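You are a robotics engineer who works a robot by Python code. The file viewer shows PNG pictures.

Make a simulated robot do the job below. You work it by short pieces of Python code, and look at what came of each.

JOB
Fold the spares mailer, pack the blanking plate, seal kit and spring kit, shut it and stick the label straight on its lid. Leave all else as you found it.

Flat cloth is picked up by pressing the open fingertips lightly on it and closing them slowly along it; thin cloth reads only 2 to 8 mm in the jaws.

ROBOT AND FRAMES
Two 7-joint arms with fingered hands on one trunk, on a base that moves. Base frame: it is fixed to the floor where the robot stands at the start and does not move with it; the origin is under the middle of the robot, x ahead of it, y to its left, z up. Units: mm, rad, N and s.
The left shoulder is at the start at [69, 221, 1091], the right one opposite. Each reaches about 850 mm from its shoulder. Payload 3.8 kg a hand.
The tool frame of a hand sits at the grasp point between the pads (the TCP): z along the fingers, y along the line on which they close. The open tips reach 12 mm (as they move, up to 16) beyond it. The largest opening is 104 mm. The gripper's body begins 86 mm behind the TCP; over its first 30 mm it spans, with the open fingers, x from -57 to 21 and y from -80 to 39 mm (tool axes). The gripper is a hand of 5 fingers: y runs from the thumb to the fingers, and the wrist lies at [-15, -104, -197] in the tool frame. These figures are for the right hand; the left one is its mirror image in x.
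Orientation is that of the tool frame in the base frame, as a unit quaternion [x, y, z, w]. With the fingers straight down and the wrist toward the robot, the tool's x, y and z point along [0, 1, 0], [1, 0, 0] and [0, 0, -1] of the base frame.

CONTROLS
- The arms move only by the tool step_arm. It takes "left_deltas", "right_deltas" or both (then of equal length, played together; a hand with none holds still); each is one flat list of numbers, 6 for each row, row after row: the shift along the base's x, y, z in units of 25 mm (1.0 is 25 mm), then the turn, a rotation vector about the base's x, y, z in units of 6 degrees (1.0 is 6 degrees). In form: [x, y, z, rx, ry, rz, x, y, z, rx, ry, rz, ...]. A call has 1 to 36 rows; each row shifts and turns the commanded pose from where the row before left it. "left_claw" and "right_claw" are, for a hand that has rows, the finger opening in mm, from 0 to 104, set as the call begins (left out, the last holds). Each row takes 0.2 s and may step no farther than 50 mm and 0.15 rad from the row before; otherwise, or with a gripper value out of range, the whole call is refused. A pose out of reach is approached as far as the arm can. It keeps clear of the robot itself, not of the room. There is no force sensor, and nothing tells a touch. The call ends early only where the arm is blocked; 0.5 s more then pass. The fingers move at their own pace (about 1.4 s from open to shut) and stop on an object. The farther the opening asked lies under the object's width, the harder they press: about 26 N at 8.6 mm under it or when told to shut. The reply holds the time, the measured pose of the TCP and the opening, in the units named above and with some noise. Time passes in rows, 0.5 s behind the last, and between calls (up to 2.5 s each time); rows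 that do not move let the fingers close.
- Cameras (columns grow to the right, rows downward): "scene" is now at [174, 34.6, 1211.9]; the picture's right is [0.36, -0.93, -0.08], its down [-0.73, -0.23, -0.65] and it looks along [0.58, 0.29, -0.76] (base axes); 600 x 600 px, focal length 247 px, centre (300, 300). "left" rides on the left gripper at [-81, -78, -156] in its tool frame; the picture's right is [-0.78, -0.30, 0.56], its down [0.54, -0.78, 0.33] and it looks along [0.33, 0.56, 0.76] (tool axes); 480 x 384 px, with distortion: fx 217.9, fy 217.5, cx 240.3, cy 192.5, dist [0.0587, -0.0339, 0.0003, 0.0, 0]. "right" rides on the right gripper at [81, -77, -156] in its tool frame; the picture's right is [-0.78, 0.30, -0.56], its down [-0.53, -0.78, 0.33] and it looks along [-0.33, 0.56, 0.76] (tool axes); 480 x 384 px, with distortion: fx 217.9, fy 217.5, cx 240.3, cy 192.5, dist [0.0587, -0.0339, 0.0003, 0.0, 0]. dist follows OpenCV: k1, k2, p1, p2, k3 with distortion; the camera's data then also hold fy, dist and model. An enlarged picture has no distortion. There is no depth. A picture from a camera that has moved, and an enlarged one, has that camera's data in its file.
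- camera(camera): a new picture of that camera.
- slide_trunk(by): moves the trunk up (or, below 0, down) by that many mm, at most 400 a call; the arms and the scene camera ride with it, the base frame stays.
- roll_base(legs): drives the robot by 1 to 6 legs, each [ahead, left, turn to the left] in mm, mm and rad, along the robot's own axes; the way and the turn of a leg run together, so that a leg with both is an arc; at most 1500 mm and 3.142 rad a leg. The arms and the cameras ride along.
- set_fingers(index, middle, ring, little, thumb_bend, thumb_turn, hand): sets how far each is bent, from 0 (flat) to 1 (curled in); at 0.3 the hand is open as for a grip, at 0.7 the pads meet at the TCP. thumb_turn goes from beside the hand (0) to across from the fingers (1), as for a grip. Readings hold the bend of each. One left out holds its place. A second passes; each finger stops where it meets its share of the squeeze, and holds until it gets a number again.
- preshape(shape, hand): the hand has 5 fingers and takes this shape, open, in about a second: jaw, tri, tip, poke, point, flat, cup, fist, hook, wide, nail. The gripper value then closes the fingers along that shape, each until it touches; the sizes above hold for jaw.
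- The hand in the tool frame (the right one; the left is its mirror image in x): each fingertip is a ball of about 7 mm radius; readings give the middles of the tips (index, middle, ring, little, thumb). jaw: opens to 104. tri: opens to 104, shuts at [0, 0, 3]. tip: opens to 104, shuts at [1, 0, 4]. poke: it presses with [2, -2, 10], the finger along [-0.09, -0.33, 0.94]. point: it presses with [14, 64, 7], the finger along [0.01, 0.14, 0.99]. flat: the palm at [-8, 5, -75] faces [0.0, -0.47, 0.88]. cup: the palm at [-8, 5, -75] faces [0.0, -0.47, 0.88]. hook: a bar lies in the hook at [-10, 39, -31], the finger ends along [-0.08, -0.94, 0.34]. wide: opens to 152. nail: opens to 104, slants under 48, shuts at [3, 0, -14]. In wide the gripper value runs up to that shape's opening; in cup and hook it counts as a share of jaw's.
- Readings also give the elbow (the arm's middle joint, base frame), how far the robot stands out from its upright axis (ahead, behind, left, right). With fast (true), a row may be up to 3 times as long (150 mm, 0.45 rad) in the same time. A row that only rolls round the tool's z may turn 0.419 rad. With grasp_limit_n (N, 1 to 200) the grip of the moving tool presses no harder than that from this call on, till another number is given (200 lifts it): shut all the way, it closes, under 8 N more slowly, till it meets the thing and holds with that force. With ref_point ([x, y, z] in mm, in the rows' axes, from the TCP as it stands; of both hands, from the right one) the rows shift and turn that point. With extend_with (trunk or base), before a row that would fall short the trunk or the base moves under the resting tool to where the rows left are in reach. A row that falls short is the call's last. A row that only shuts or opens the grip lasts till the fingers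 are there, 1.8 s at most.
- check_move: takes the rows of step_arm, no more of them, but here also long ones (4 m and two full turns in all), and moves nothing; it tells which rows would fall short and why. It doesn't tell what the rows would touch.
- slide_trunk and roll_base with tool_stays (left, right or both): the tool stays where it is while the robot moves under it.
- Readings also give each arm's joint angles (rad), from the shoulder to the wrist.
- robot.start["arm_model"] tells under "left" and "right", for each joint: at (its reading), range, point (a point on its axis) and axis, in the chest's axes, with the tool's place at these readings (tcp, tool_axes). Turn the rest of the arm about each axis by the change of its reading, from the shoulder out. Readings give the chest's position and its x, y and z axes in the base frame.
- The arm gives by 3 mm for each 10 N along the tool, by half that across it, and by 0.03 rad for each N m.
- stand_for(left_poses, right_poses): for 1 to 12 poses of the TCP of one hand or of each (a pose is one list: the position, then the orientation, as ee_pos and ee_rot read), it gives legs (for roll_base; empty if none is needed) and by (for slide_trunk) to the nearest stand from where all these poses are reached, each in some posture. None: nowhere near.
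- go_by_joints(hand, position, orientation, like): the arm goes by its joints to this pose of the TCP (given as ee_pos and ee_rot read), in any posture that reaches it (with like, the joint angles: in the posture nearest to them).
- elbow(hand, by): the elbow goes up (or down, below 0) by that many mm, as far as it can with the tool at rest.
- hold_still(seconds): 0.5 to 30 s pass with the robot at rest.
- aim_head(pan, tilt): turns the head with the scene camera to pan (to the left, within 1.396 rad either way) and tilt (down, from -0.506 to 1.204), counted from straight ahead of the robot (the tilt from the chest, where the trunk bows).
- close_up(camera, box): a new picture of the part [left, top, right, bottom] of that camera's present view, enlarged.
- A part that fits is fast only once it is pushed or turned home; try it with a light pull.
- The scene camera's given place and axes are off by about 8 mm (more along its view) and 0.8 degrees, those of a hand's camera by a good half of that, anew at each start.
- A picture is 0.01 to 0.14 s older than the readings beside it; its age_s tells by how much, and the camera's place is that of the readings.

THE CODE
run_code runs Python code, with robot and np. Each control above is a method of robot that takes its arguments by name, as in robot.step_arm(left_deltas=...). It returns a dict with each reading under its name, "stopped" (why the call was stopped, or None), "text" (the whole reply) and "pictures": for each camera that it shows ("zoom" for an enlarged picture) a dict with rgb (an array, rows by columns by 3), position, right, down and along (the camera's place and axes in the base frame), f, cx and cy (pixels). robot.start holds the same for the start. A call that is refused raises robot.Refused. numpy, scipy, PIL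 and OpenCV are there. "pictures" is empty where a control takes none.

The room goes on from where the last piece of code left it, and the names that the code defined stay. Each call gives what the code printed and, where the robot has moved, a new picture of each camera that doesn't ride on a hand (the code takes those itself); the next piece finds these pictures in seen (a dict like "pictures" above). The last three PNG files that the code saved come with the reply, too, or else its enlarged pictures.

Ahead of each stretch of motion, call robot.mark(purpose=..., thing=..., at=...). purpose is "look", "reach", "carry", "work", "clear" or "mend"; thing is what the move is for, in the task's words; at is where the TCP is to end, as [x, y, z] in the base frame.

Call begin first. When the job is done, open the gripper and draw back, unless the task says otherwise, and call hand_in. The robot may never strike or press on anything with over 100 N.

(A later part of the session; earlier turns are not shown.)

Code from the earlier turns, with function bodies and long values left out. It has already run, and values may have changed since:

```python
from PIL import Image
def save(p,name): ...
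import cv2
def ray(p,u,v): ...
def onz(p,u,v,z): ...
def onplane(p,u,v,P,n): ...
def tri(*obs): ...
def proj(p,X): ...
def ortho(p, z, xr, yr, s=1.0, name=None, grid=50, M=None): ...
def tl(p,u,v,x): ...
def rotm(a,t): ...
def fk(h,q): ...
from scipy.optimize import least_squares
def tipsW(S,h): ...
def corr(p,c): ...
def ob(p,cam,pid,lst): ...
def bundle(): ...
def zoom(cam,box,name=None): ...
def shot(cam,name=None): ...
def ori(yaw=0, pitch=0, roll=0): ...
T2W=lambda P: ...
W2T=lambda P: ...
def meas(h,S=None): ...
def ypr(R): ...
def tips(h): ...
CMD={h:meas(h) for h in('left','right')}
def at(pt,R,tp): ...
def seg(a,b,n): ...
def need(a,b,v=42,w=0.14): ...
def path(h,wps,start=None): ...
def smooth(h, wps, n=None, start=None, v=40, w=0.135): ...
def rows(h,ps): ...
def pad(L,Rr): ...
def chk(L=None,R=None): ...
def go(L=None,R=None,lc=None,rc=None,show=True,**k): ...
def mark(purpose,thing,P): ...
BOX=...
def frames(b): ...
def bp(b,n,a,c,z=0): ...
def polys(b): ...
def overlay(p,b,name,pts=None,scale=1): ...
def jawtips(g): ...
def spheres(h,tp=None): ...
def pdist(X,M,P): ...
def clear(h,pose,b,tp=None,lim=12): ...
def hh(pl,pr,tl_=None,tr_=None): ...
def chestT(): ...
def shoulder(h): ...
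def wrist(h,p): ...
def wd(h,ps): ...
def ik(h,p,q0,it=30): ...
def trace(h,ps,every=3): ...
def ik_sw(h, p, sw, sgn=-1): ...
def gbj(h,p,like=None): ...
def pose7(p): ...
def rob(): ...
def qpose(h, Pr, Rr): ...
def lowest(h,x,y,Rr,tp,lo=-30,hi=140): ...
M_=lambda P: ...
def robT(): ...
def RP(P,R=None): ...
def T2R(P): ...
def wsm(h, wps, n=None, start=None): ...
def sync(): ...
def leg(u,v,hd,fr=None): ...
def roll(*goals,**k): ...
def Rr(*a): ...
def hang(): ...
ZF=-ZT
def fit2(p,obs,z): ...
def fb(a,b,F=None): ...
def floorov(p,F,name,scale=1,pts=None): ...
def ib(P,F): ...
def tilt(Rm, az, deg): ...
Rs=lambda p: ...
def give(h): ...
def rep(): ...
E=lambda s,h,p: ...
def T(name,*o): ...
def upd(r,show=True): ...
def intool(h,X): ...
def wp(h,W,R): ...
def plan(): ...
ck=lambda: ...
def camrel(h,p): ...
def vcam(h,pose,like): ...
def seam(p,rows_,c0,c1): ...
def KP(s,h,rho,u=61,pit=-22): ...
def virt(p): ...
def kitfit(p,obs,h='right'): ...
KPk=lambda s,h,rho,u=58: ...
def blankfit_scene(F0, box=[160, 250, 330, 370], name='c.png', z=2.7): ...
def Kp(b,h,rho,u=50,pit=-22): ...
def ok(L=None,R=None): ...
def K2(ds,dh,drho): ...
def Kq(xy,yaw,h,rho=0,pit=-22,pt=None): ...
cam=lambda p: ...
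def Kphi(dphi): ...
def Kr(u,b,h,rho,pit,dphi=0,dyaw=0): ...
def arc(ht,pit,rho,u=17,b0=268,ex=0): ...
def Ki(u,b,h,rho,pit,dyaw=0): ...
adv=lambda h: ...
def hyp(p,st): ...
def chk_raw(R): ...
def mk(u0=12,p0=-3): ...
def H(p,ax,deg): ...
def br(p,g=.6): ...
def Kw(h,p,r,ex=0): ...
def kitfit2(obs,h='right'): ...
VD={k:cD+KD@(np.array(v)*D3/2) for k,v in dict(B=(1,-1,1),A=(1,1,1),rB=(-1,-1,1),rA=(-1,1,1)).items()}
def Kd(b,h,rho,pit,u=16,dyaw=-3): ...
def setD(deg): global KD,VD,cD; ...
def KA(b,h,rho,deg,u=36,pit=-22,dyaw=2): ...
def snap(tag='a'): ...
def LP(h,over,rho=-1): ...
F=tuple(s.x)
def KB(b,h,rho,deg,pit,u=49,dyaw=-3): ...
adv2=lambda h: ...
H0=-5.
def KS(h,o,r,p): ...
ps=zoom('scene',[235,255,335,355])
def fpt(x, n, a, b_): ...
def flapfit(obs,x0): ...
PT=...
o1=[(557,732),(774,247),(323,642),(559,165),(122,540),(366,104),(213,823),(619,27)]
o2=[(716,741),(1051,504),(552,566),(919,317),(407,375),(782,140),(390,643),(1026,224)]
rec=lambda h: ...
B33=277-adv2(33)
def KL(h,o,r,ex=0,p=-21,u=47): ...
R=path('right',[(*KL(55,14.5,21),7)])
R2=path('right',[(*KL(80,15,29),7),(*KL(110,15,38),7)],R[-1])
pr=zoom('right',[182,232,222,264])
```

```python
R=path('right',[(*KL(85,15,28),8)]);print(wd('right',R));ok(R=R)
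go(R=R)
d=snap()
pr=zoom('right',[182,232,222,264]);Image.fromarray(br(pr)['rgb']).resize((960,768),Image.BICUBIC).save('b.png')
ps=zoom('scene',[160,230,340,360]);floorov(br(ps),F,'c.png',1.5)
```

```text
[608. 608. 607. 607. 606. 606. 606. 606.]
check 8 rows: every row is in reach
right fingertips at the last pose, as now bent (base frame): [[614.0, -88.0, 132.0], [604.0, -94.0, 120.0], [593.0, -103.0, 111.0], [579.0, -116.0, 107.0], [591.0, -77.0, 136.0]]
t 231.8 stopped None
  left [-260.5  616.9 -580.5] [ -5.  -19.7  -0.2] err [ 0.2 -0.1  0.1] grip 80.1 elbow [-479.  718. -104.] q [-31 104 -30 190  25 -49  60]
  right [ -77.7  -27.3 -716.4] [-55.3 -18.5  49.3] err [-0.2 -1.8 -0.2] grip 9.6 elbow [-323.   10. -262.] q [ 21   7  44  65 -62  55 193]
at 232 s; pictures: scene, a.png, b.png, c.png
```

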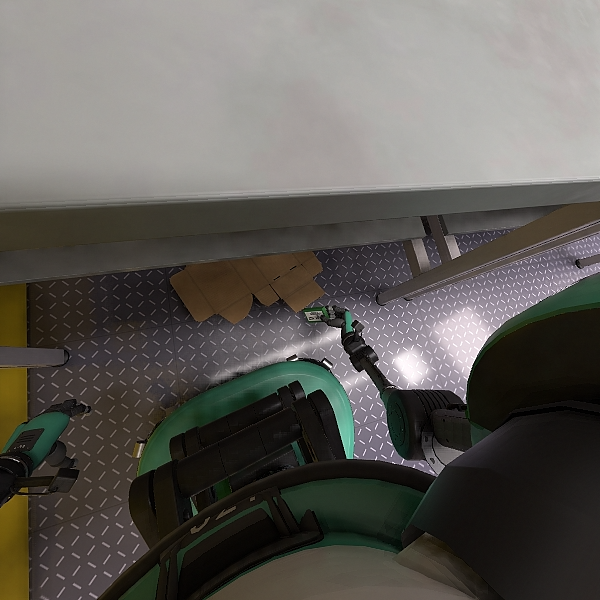

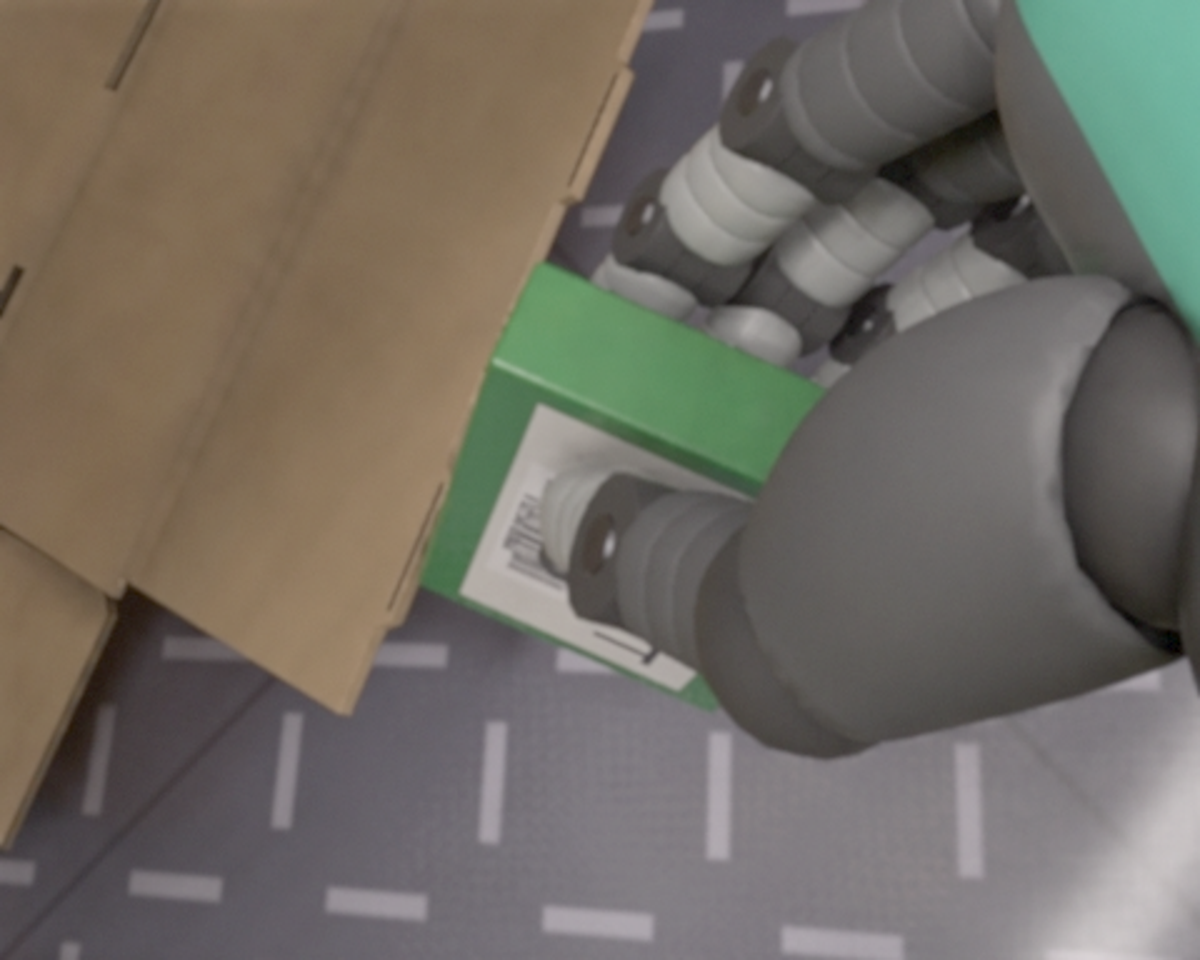

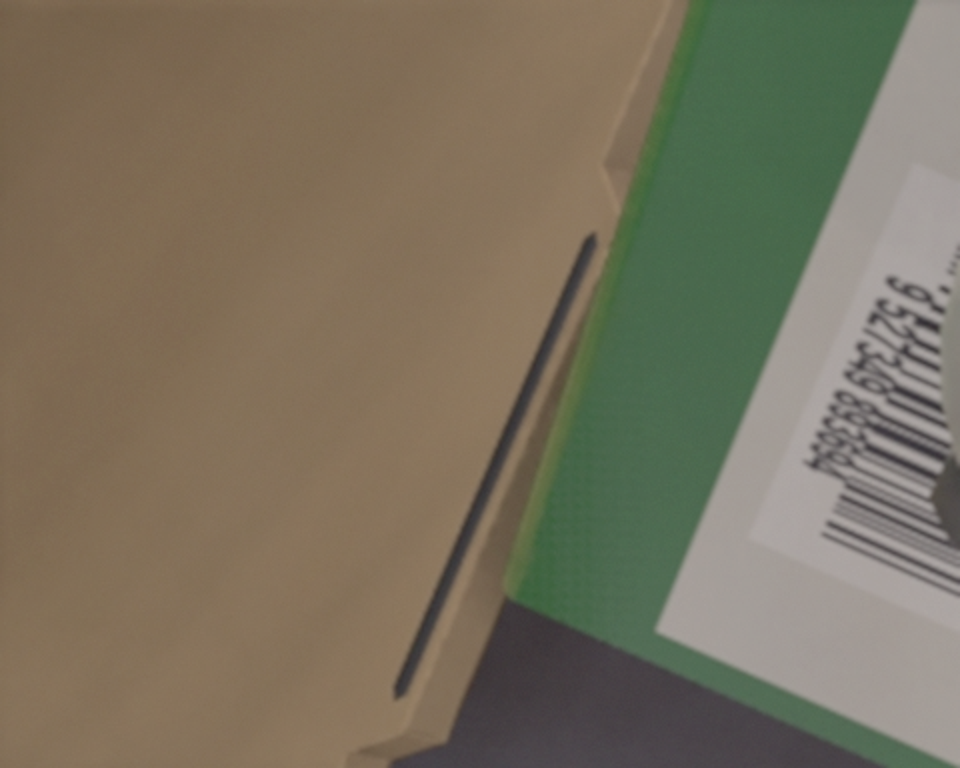

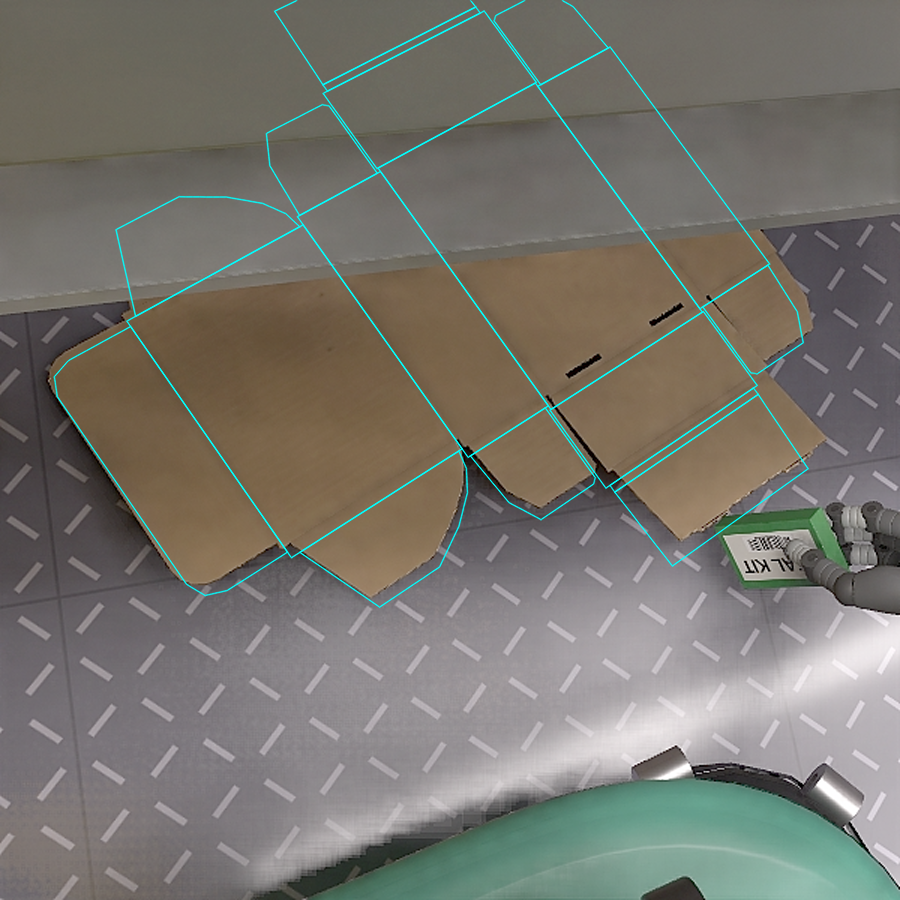

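```python
setD(17.2);Pc,Rc=CMD['right'];X=Pc+Rc@VD['B'];b85=ib(X,F)[1];h85=X[2]-ZF-H0;print(ib(X,F),h85)
def KM(h,r,ex=0,p=-21,u=47,deg=17.2): return KB(b85-(h*h-h85**2)/1000-ex,h+H0,r,deg,p,u)
print(KM(h85,26)[0]-Pc,ypr(KM(h85,26)[1]),ypr(Rc))
R=path('right',[(*KM(120,35,1),10)]);R2=path('right',[(*KM(150,42,8),10)],R[-1]);print(wd('right',R+R2));ok(R=R+R2)
go(R=R)
d=snap()
pr=zoom('right',[184,234,224,266]);Image.fromarray(br(pr)['rgb']).resize((960,768),Image.BICUBIC).save('b.png')
ps=zoom('scene',[160,230,340,360]);floorov(br(ps),F,'c.png',1.5)
```

```text
[ 47.3 263.8] 83.01416647051201
[-0.2 -0.1 -0. ] [-55.9 -18.5  49.1] [-55.2 -18.2  49.3]
[606. 606. 606. 606. 606. 606. 606. 606. 606. 606. 606. 606. 606. 607. 607. 607. 607. 607. 608. 608.]
check 20 rows: every row is in reach
right fingertips at the last pose, as now bent (base frame): [[621.0, -81.0, 184.0], [614.0, -84.0, 169.0], [604.0, -91.0, 157.0], [591.0, -103.0, 149.0], [597.0, -70.0, 186.0]]
t 234.4 stopped None
  left [-260.5  616.9 -580.5] [ -5.  -19.7  -0.2] err [ 0.2 -0.1  0.1] grip 80.1 elbow [-479.  718. -104.] q [-31 104 -30 190  25 -49  60]
  right [ -79.3  -26.5 -686.9] [-53.3 -16.8  58.7] err [-2.1 -1.1  1.2] grip 9.6 elbow [-330.   10. -258.] q [ 18   6  46  65 -56  72 194]
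at 234 s; pictures: scene, a.png, b.png, c.png
```

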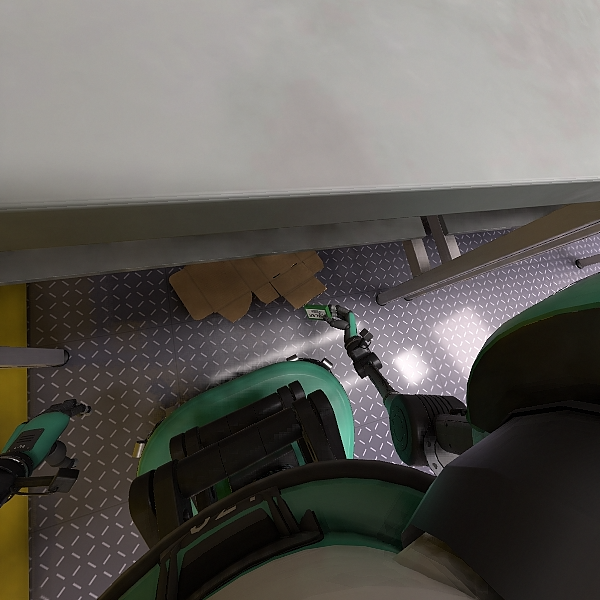

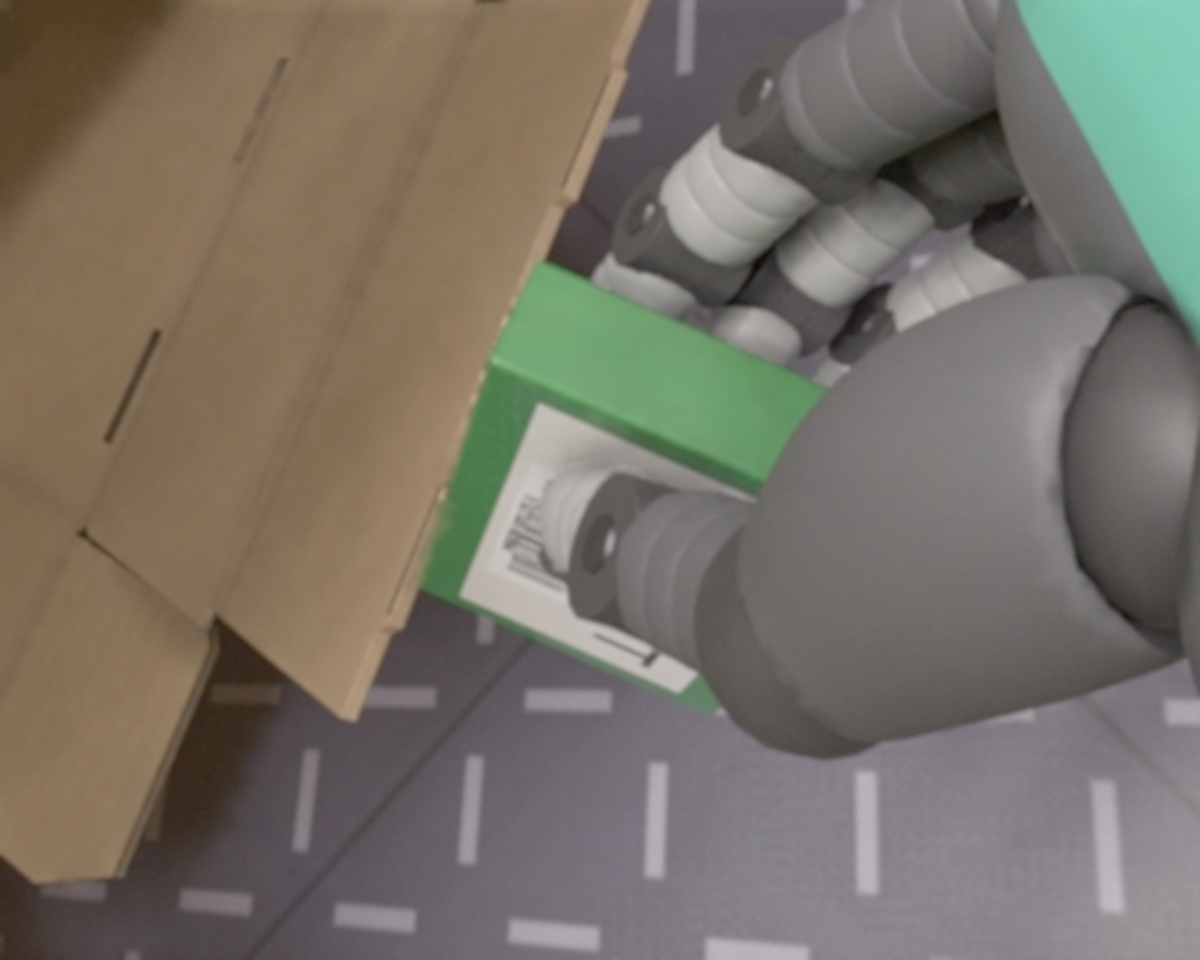

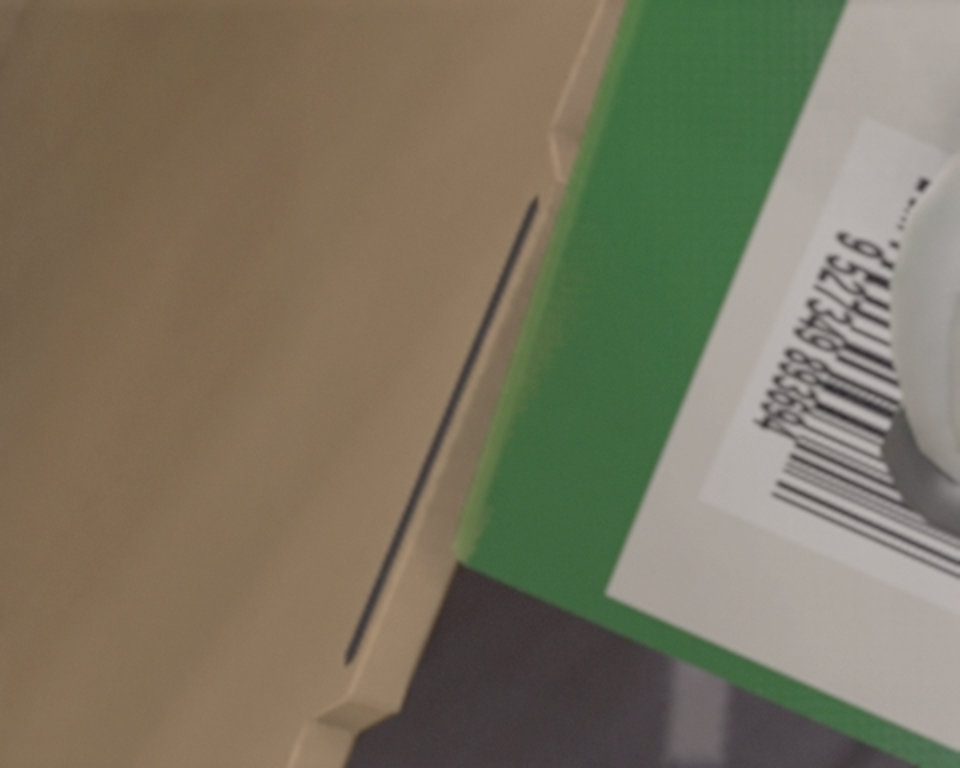

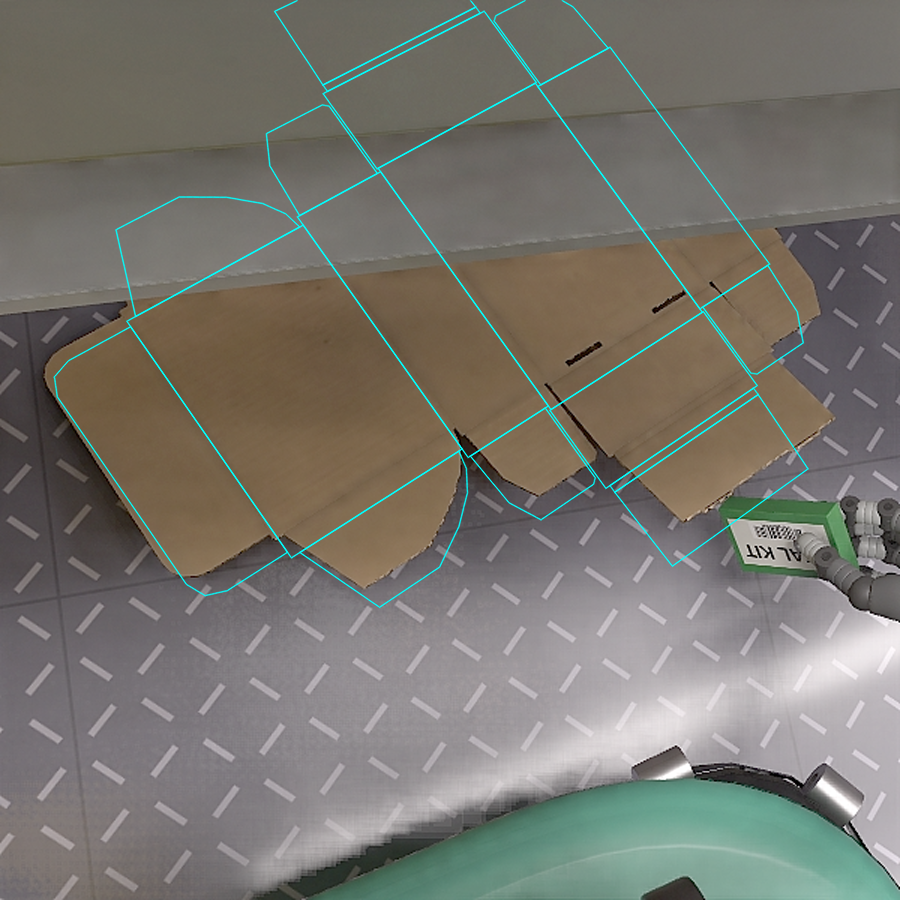

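```python
R=path('right',[(*KM(150,42,3.5),8),(*KM(158,44,13,u=49),5)]);print(wd('right',R));ok(R=R)
go(R=R)
d=snap()
pr=zoom('right',[184,234,224,266]);Image.fromarray(br(pr)['rgb']).resize((960,768),Image.BICUBIC).save('b.png')
ps=zoom('scene',[160,230,340,360]);floorov(br(ps),F,'c.png',1.5)
```

```text
[606. 607. 607. 607. 607. 608. 608. 608. 608. 608. 608. 608. 608.]
check 13 rows: every row is in reach
right fingertips at the last pose, as now bent (base frame): [[624.0, -75.0, 191.0], [617.0, -78.0, 175.0], [609.0, -84.0, 163.0], [596.0, -96.0, 154.0], [600.0, -64.0, 192.0]]
t 237.5 stopped None
  left [-260.5  616.9 -580.5] [ -5.  -19.7  -0.2] err [ 0.2 -0.1  0.1] grip 80.1 elbow [-479.  718. -104.] q [-31 104 -30 190  25 -49  60]
  right [ -64.9  -16.9 -660.2] [-50.7 -14.8  67.6] err [-1.5 -0.  -0. ] grip 9.7 elbow [-323.   12. -264.] q [ 20   6  47  61 -52  88 193]
at 237 s; pictures: scene, a.png, b.png, c.png
```

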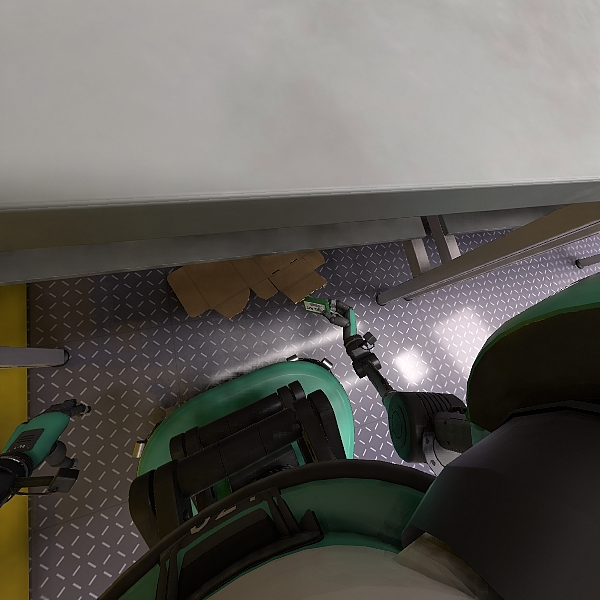

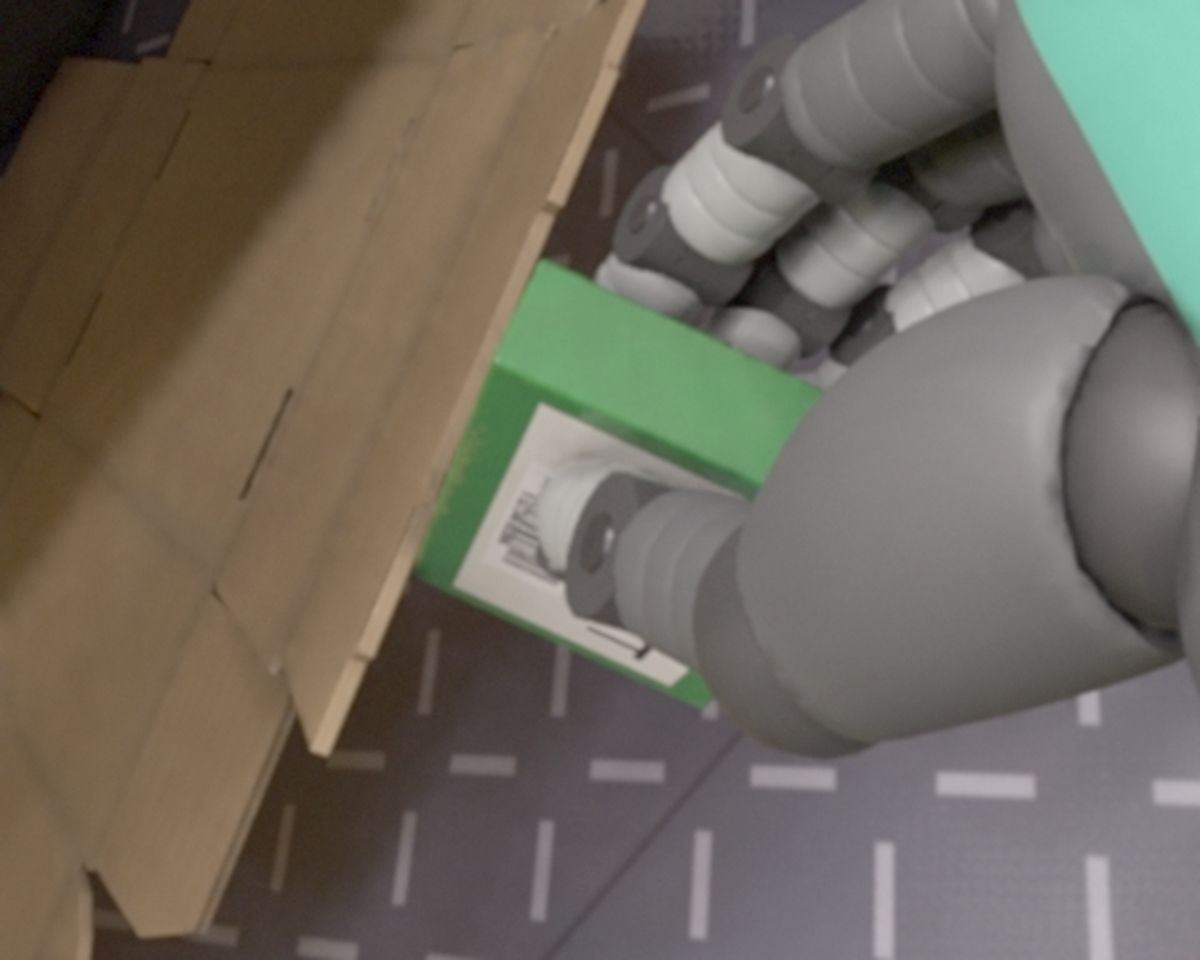

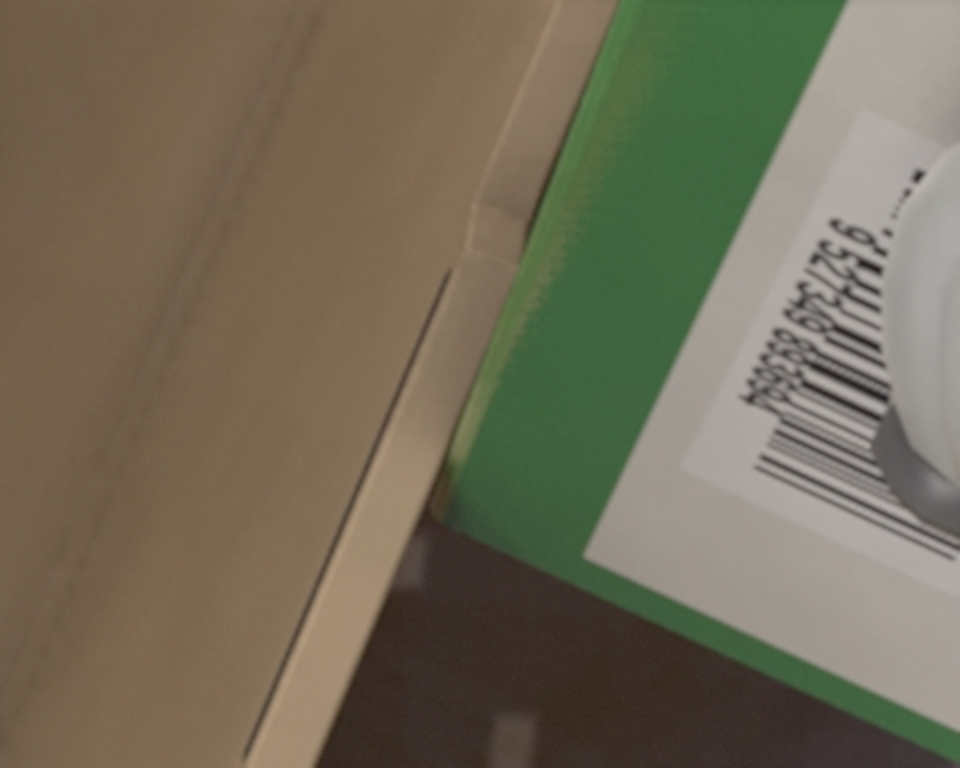

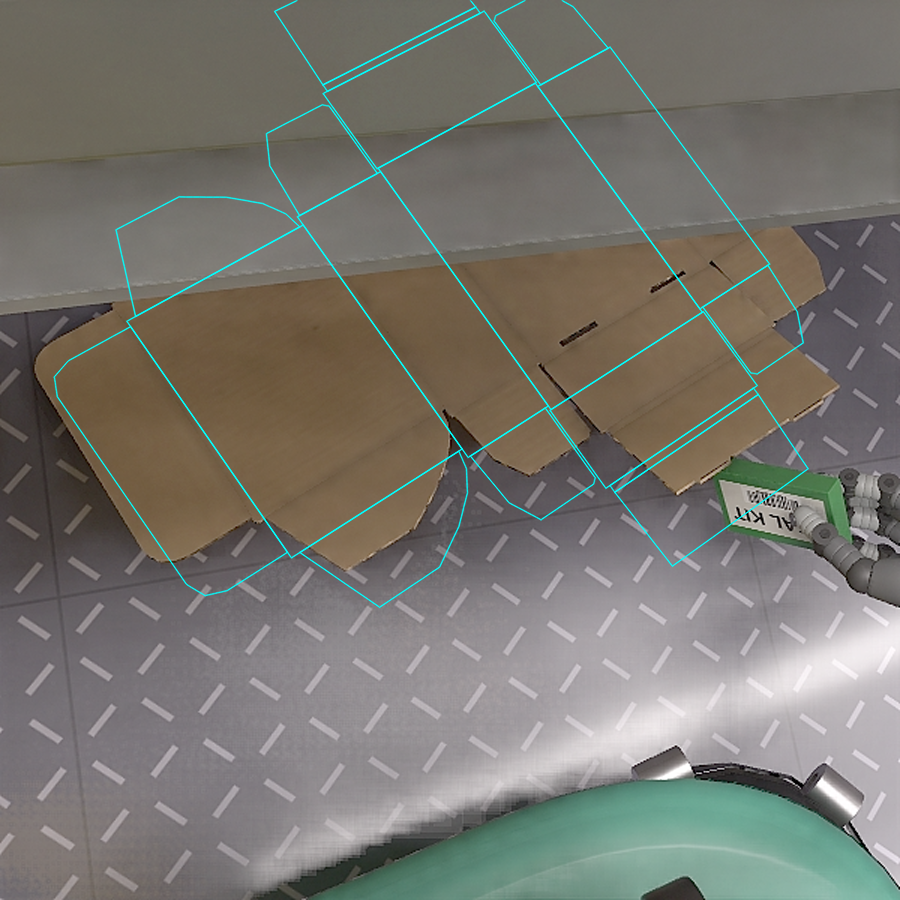

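```python
pl=shot('left');Image.fromarray(br(pl)['rgb']).resize((1200,960),Image.BICUBIC).save('a.png')
pr=shot('right');Image.fromarray(br(pr)['rgb']).resize((1200,960),Image.BICUBIC).save('b.png')
ps=zoom('scene',[160,230,340,360]);Image.fromarray(br(ps)['rgb']).resize((1200,1200),Image.BICUBIC).save('c.png')
```

```text
at 237 s; pictures: a.png, b.png, c.png
```

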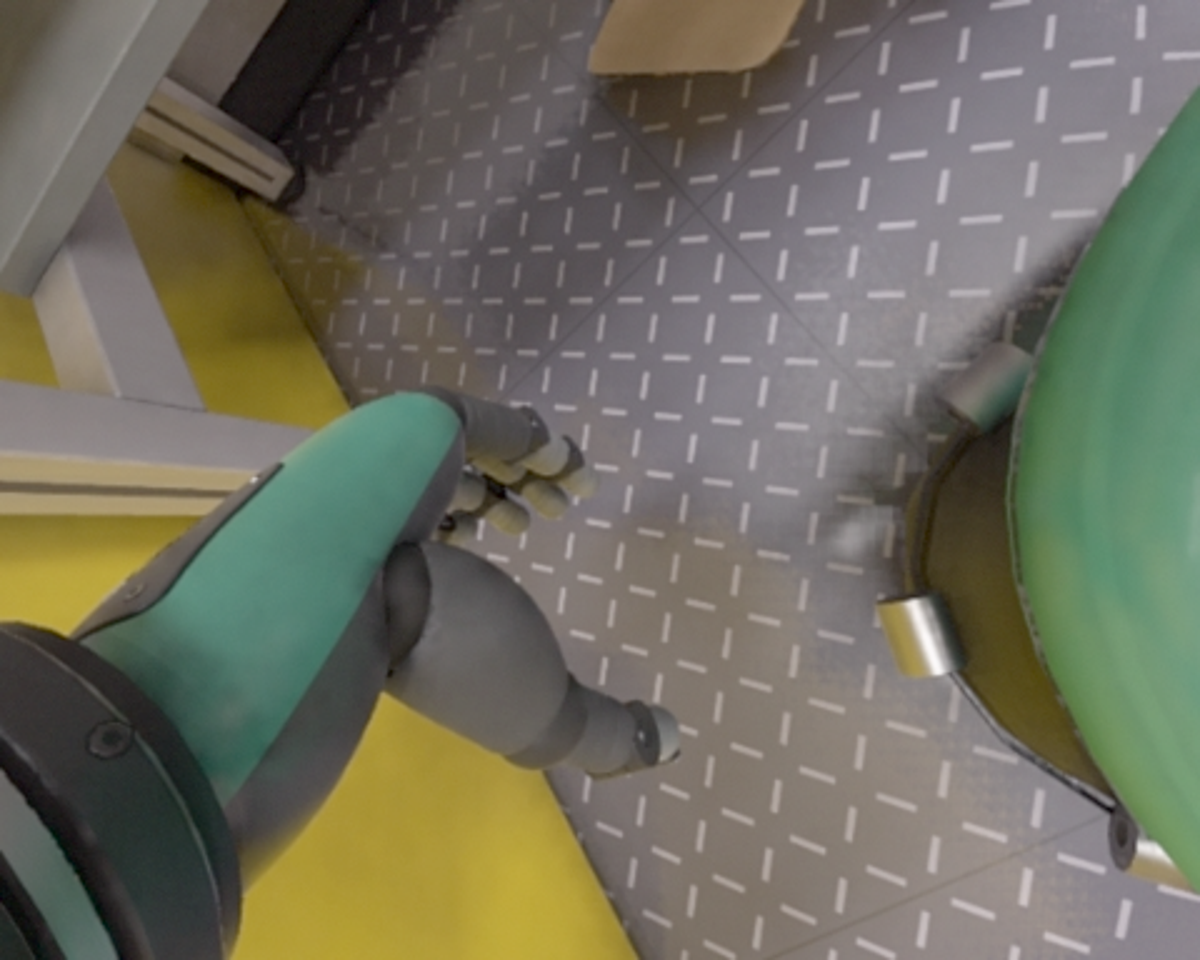

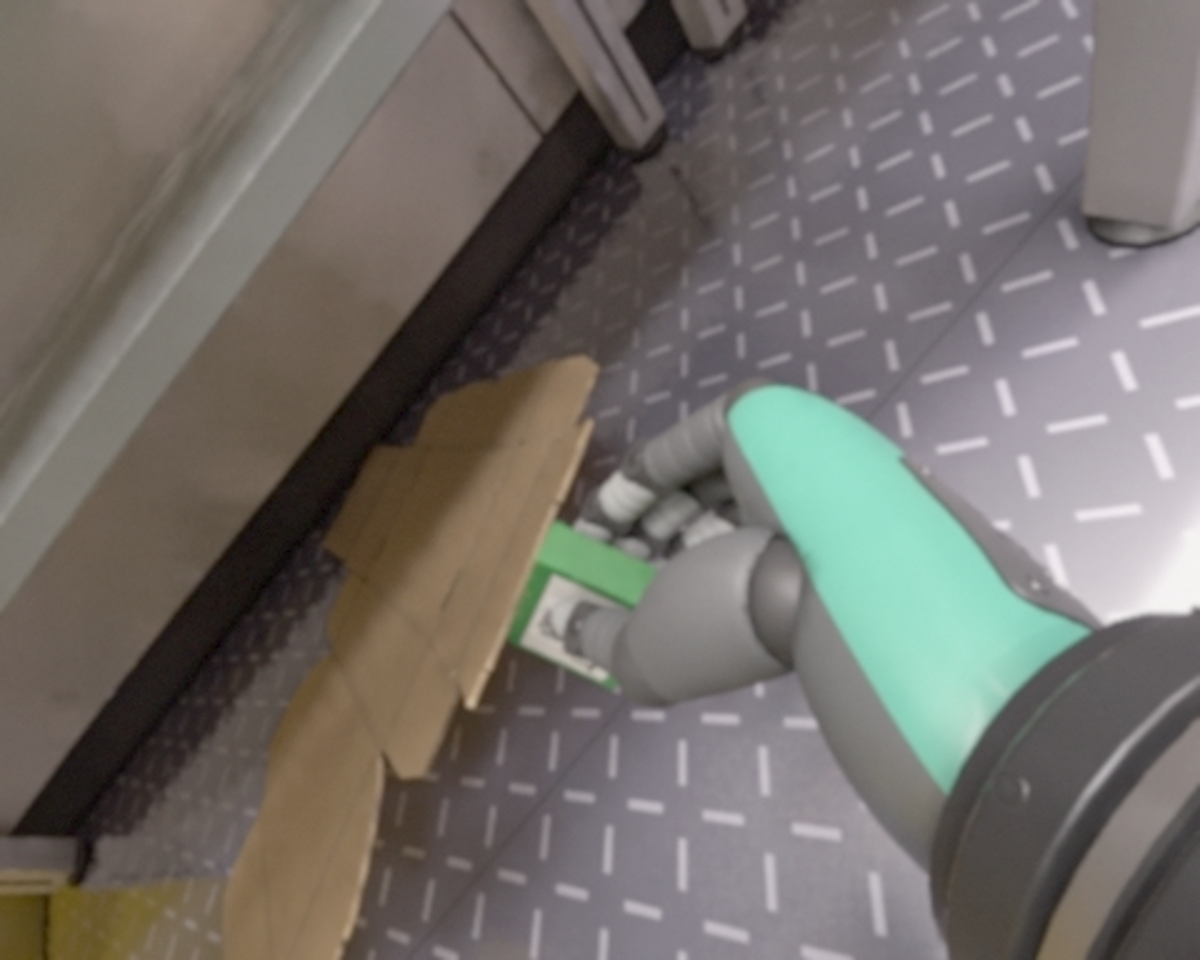

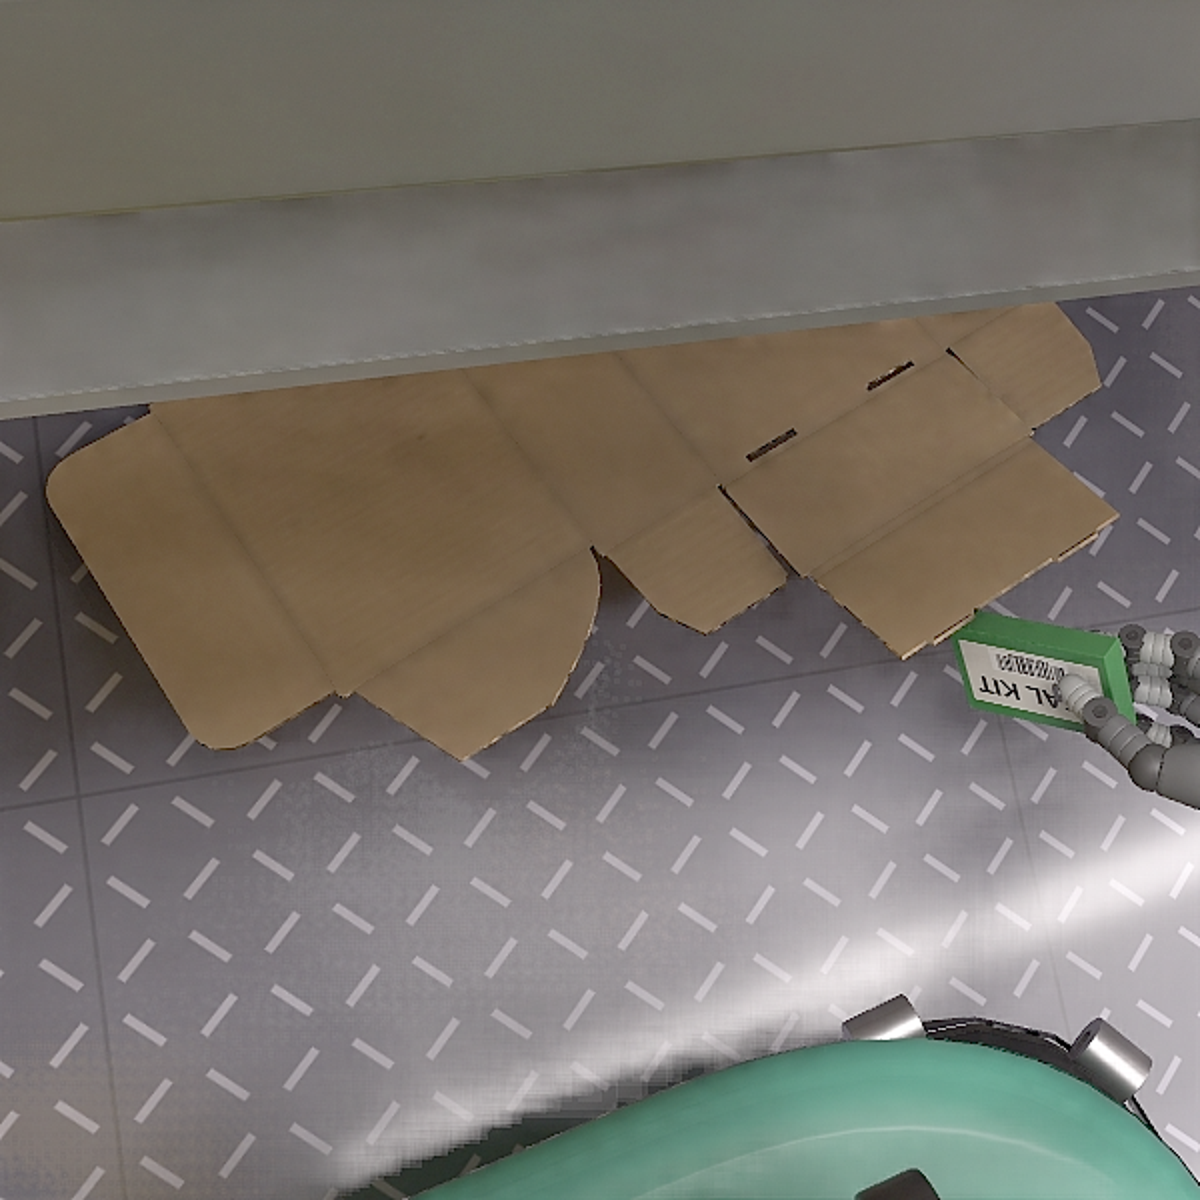

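```python
def frames(b):
    M=H([0,0,0],[0,0,1],b['yaw']);M[:3,3]=[b['u'],b['v'],b.get('w',1.2)];M=M@H([76,0,0],[0,1,0],b['tilt'])@H([0,0,0],[1,0,0],b.get('roll',0))
    if 'M' in b: M=b['M']@M
    f={'base':M};f['F']=M@H([-76,0,0],[0,1,0],b['F']);f['B']=M@H([76,0,0],[0,-1,0],b['B'])
    f['lid']=f['B']@H([151,0,0],[0,-1,0],b['lid']);f['tuck']=f['lid']@H([299,0,0],[0,-1,0],b['tuck'])
    for n,s in(('L',1),('R',-1)):
        f['d'+n]=f['lid']@H([0,s*107.5,0],[s,0,0],b['d'+n])
        f['eF'+n]=f['F']@H([0,s*115.5,0],[s,0,0],b['eF'+n]);f['eB'+n]=f['B']@H([0,s*115.5,0],[s,0,0],b['eB'+n])
        f['o'+n]=M@H([0,s*119,0],[s,0,0],b['o'+n]);f['s'+n]=f['o'+n]@H([0,s*194.5,0],[s,0,0],b['s'+n]);f['i'+n]=f['s'+n]@H([0,s*201,0],[s,0,0],b['i'+n])
    return f
def boxfit(b0,keys,obs,prior=0.05,extra=None,quiet=False):
    # obs: (picture, panel, a, c, z, u, v)
    def mkb(x):
        b=dict(b0);b.update(zip(keys,x));return b
    x0=np.array([b0[k] for k in keys],float)
    def res(x):
        b=mkb(x);f=frames(b);o=[proj(p,T2W((f[n]@[a,c_,z,1])[:3]))[0]-[u,v] for p,n,a,c_,z,u,v in obs]
        return np.r_[np.concatenate(o),(x-x0)*prior,extra(b) if extra else []]
    s=least_squares(res,x0,loss='soft_l1');e=s.fun[:2*len(obs)].reshape(-1,2)
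    if not quiet: print({k:round(float(v),1) for k,v in zip(keys,s.x)});print('res',np.linalg.norm(e,axis=1).round(1))
    return mkb(s.x)
def ovl(p,b,name,scale=1,pts=None,g=.7):
    im=np.ascontiguousarray(br(p,g)['rgb'])
    if scale!=1: im=cv2.resize(im,None,fx=scale,fy=scale,interpolation=cv2.INTER_CUBIC)
    o=np.array(p['position']);al=np.array(p['along'])
    for n,P_ in polys(b).items():
        Q=T2W(np.concatenate([np.linspace(P_[i],P_[(i+1)%len(P_)],10) for i in range(len(P_))]));d=Q-o;okk=(d@al)/np.linalg.norm(d,axis=1)>.5
        uv=proj(p,Q)*scale-.5
        for i in range(len(Q)):
            j=(i+1)%len(Q)
            if okk[i] and okk[j]: cv2.line(im,tuple(np.round(uv[i]*8).astype(int).tolist()),tuple(np.round(uv[j]*8).astype(int).tolist()),(0,255,255),1,cv2.LINE_AA,3)
    if pts is not None:
        for q in proj(p,T2W(np.array(pts)))*scale-.5: cv2.circle(im,tuple(np.round(q).astype(int).tolist()),3,(255,0,0),-1)
    Image.fromarray(im).save(name)
S2=lambda u,v:(u/2,v/2);R25=lambda u,v:(u/2.5,v/2.5)
obs=[(ps,'iL',70,273.3,0,*S2(903,658)),(ps,'iL',-70,273.3,0,*S2(1118,516)),(ps,'oL',77,194.5,0,*S2(805,577)),(ps,'oL',-77,194.5,0,*S2(1033,435)),(ps,'base',77,115.5,0,*S2(720,486)),(ps,'base',-77,115.5,0,*S2(948,350)),
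(ps,'eBL',133,186.5,0,*S2(706,633)),(ps,'eFL',-133,186.5,0,*S2(1100,385)),(ps,'dL',268,173.5,0,*S2(461,760)),(ps,'dL',216,173.5,0,*S2(553,705)),(ps,'lid',299,107.5,0,*S2(342,697)),(ps,'lid',152,107.5,0,*S2(592,547)),(ps,'tuck',363,97,0,*S2(212,747)),(ps,'tuck',363,-97,0,*S2(48,480)),
(pl,'tuck',363,97,0,*R25(757,66)),(pl,'tuck',363,-97,0,*R25(589,70)),
(pr,'iL',70,273.3,0,*R25(470,707)),(pr,'iL',-70,273.3,0,*R25(590,422)),(pr,'eBL',133,186.5,0,*R25(425,776)),(pr,'lid',152,107.5,0,*R25(383,752)),(pr,'iR',-70,-273.3,0,*R25(375,447)),(pr,'iR',70,-273.3,0,*R25(323,545)),(pr,'eFL',-133,186.5,0,*R25(598,369))]
B0=dict(BOX,u=F[0]+10,v=F[1]+8,w=ZF+45,yaw=F[2]-1,roll=14,tilt=0,oL=9,sL=4,iL=4,oR=8,sR=3,iR=3,B=-3,lid=-2)
BF=boxfit(B0,['u','v','w','yaw','roll','tilt','oL','sL','iL','oR','sR','B','lid','dL','tuck'],obs,.2,lambda b:[(bp(b,'iR',70,-273.3)[2]-ZF-2.7)*.5])
ovl(pr,BF,'b.png',2.5);ovl(ps,BF,'c.png',2)
for n,a,c_ in [('iL',47,276),('iL',70,273),('eBL',110,186),('dL',242,173),('dL',268,173),('tuck',362,97),('tuck',362,-97),('dR',268,-173),('iR',-70,-274),('iR',70,-274)]: print(n,a,c_,(bp(BF,n,a,c_)-[0,0,ZF]).round())
```

```text
{'u': 219.5, 'v': 101.8, 'w': -799.7, 'yaw': 113.2, 'roll': 17.8, 'tilt': 0.2, 'oL': 7.3, 'sL': 4.5, 'iL': 4.4, 'oR': 10.7, 'sR': 4.0, 'B': -1.1, 'lid': 0.4, 'dL': -0.5, 'tuck': 2.4}
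res [1.1 0.5 1.7 0.7 0.8 1.2 0.8 0.8 0.5 0.6 0.5 0.3 1.1 0.1 2.8 0.1 0.2 0.9 0.1 1.4 1.  0.9 0.9]
iL 47 276 [-29.  47. 163.]
iL 70 273 [-35.  69. 162.]
eBL 110 186 [ 13. 133. 106.]
dL 242 173 [-28. 259.  99.]
dL 268 173 [-39. 283.  99.]
tuck 362 97 [ -9. 398.  77.]
tuck 362 -97 [161. 471.  18.]
dR 268 -173 [264. 412.  -6.]
iR -70 -274 [493. 143.   4.]
iR 70 -274 [438. 272.   4.]
at 237 s; pictures: b.png, c.png
```

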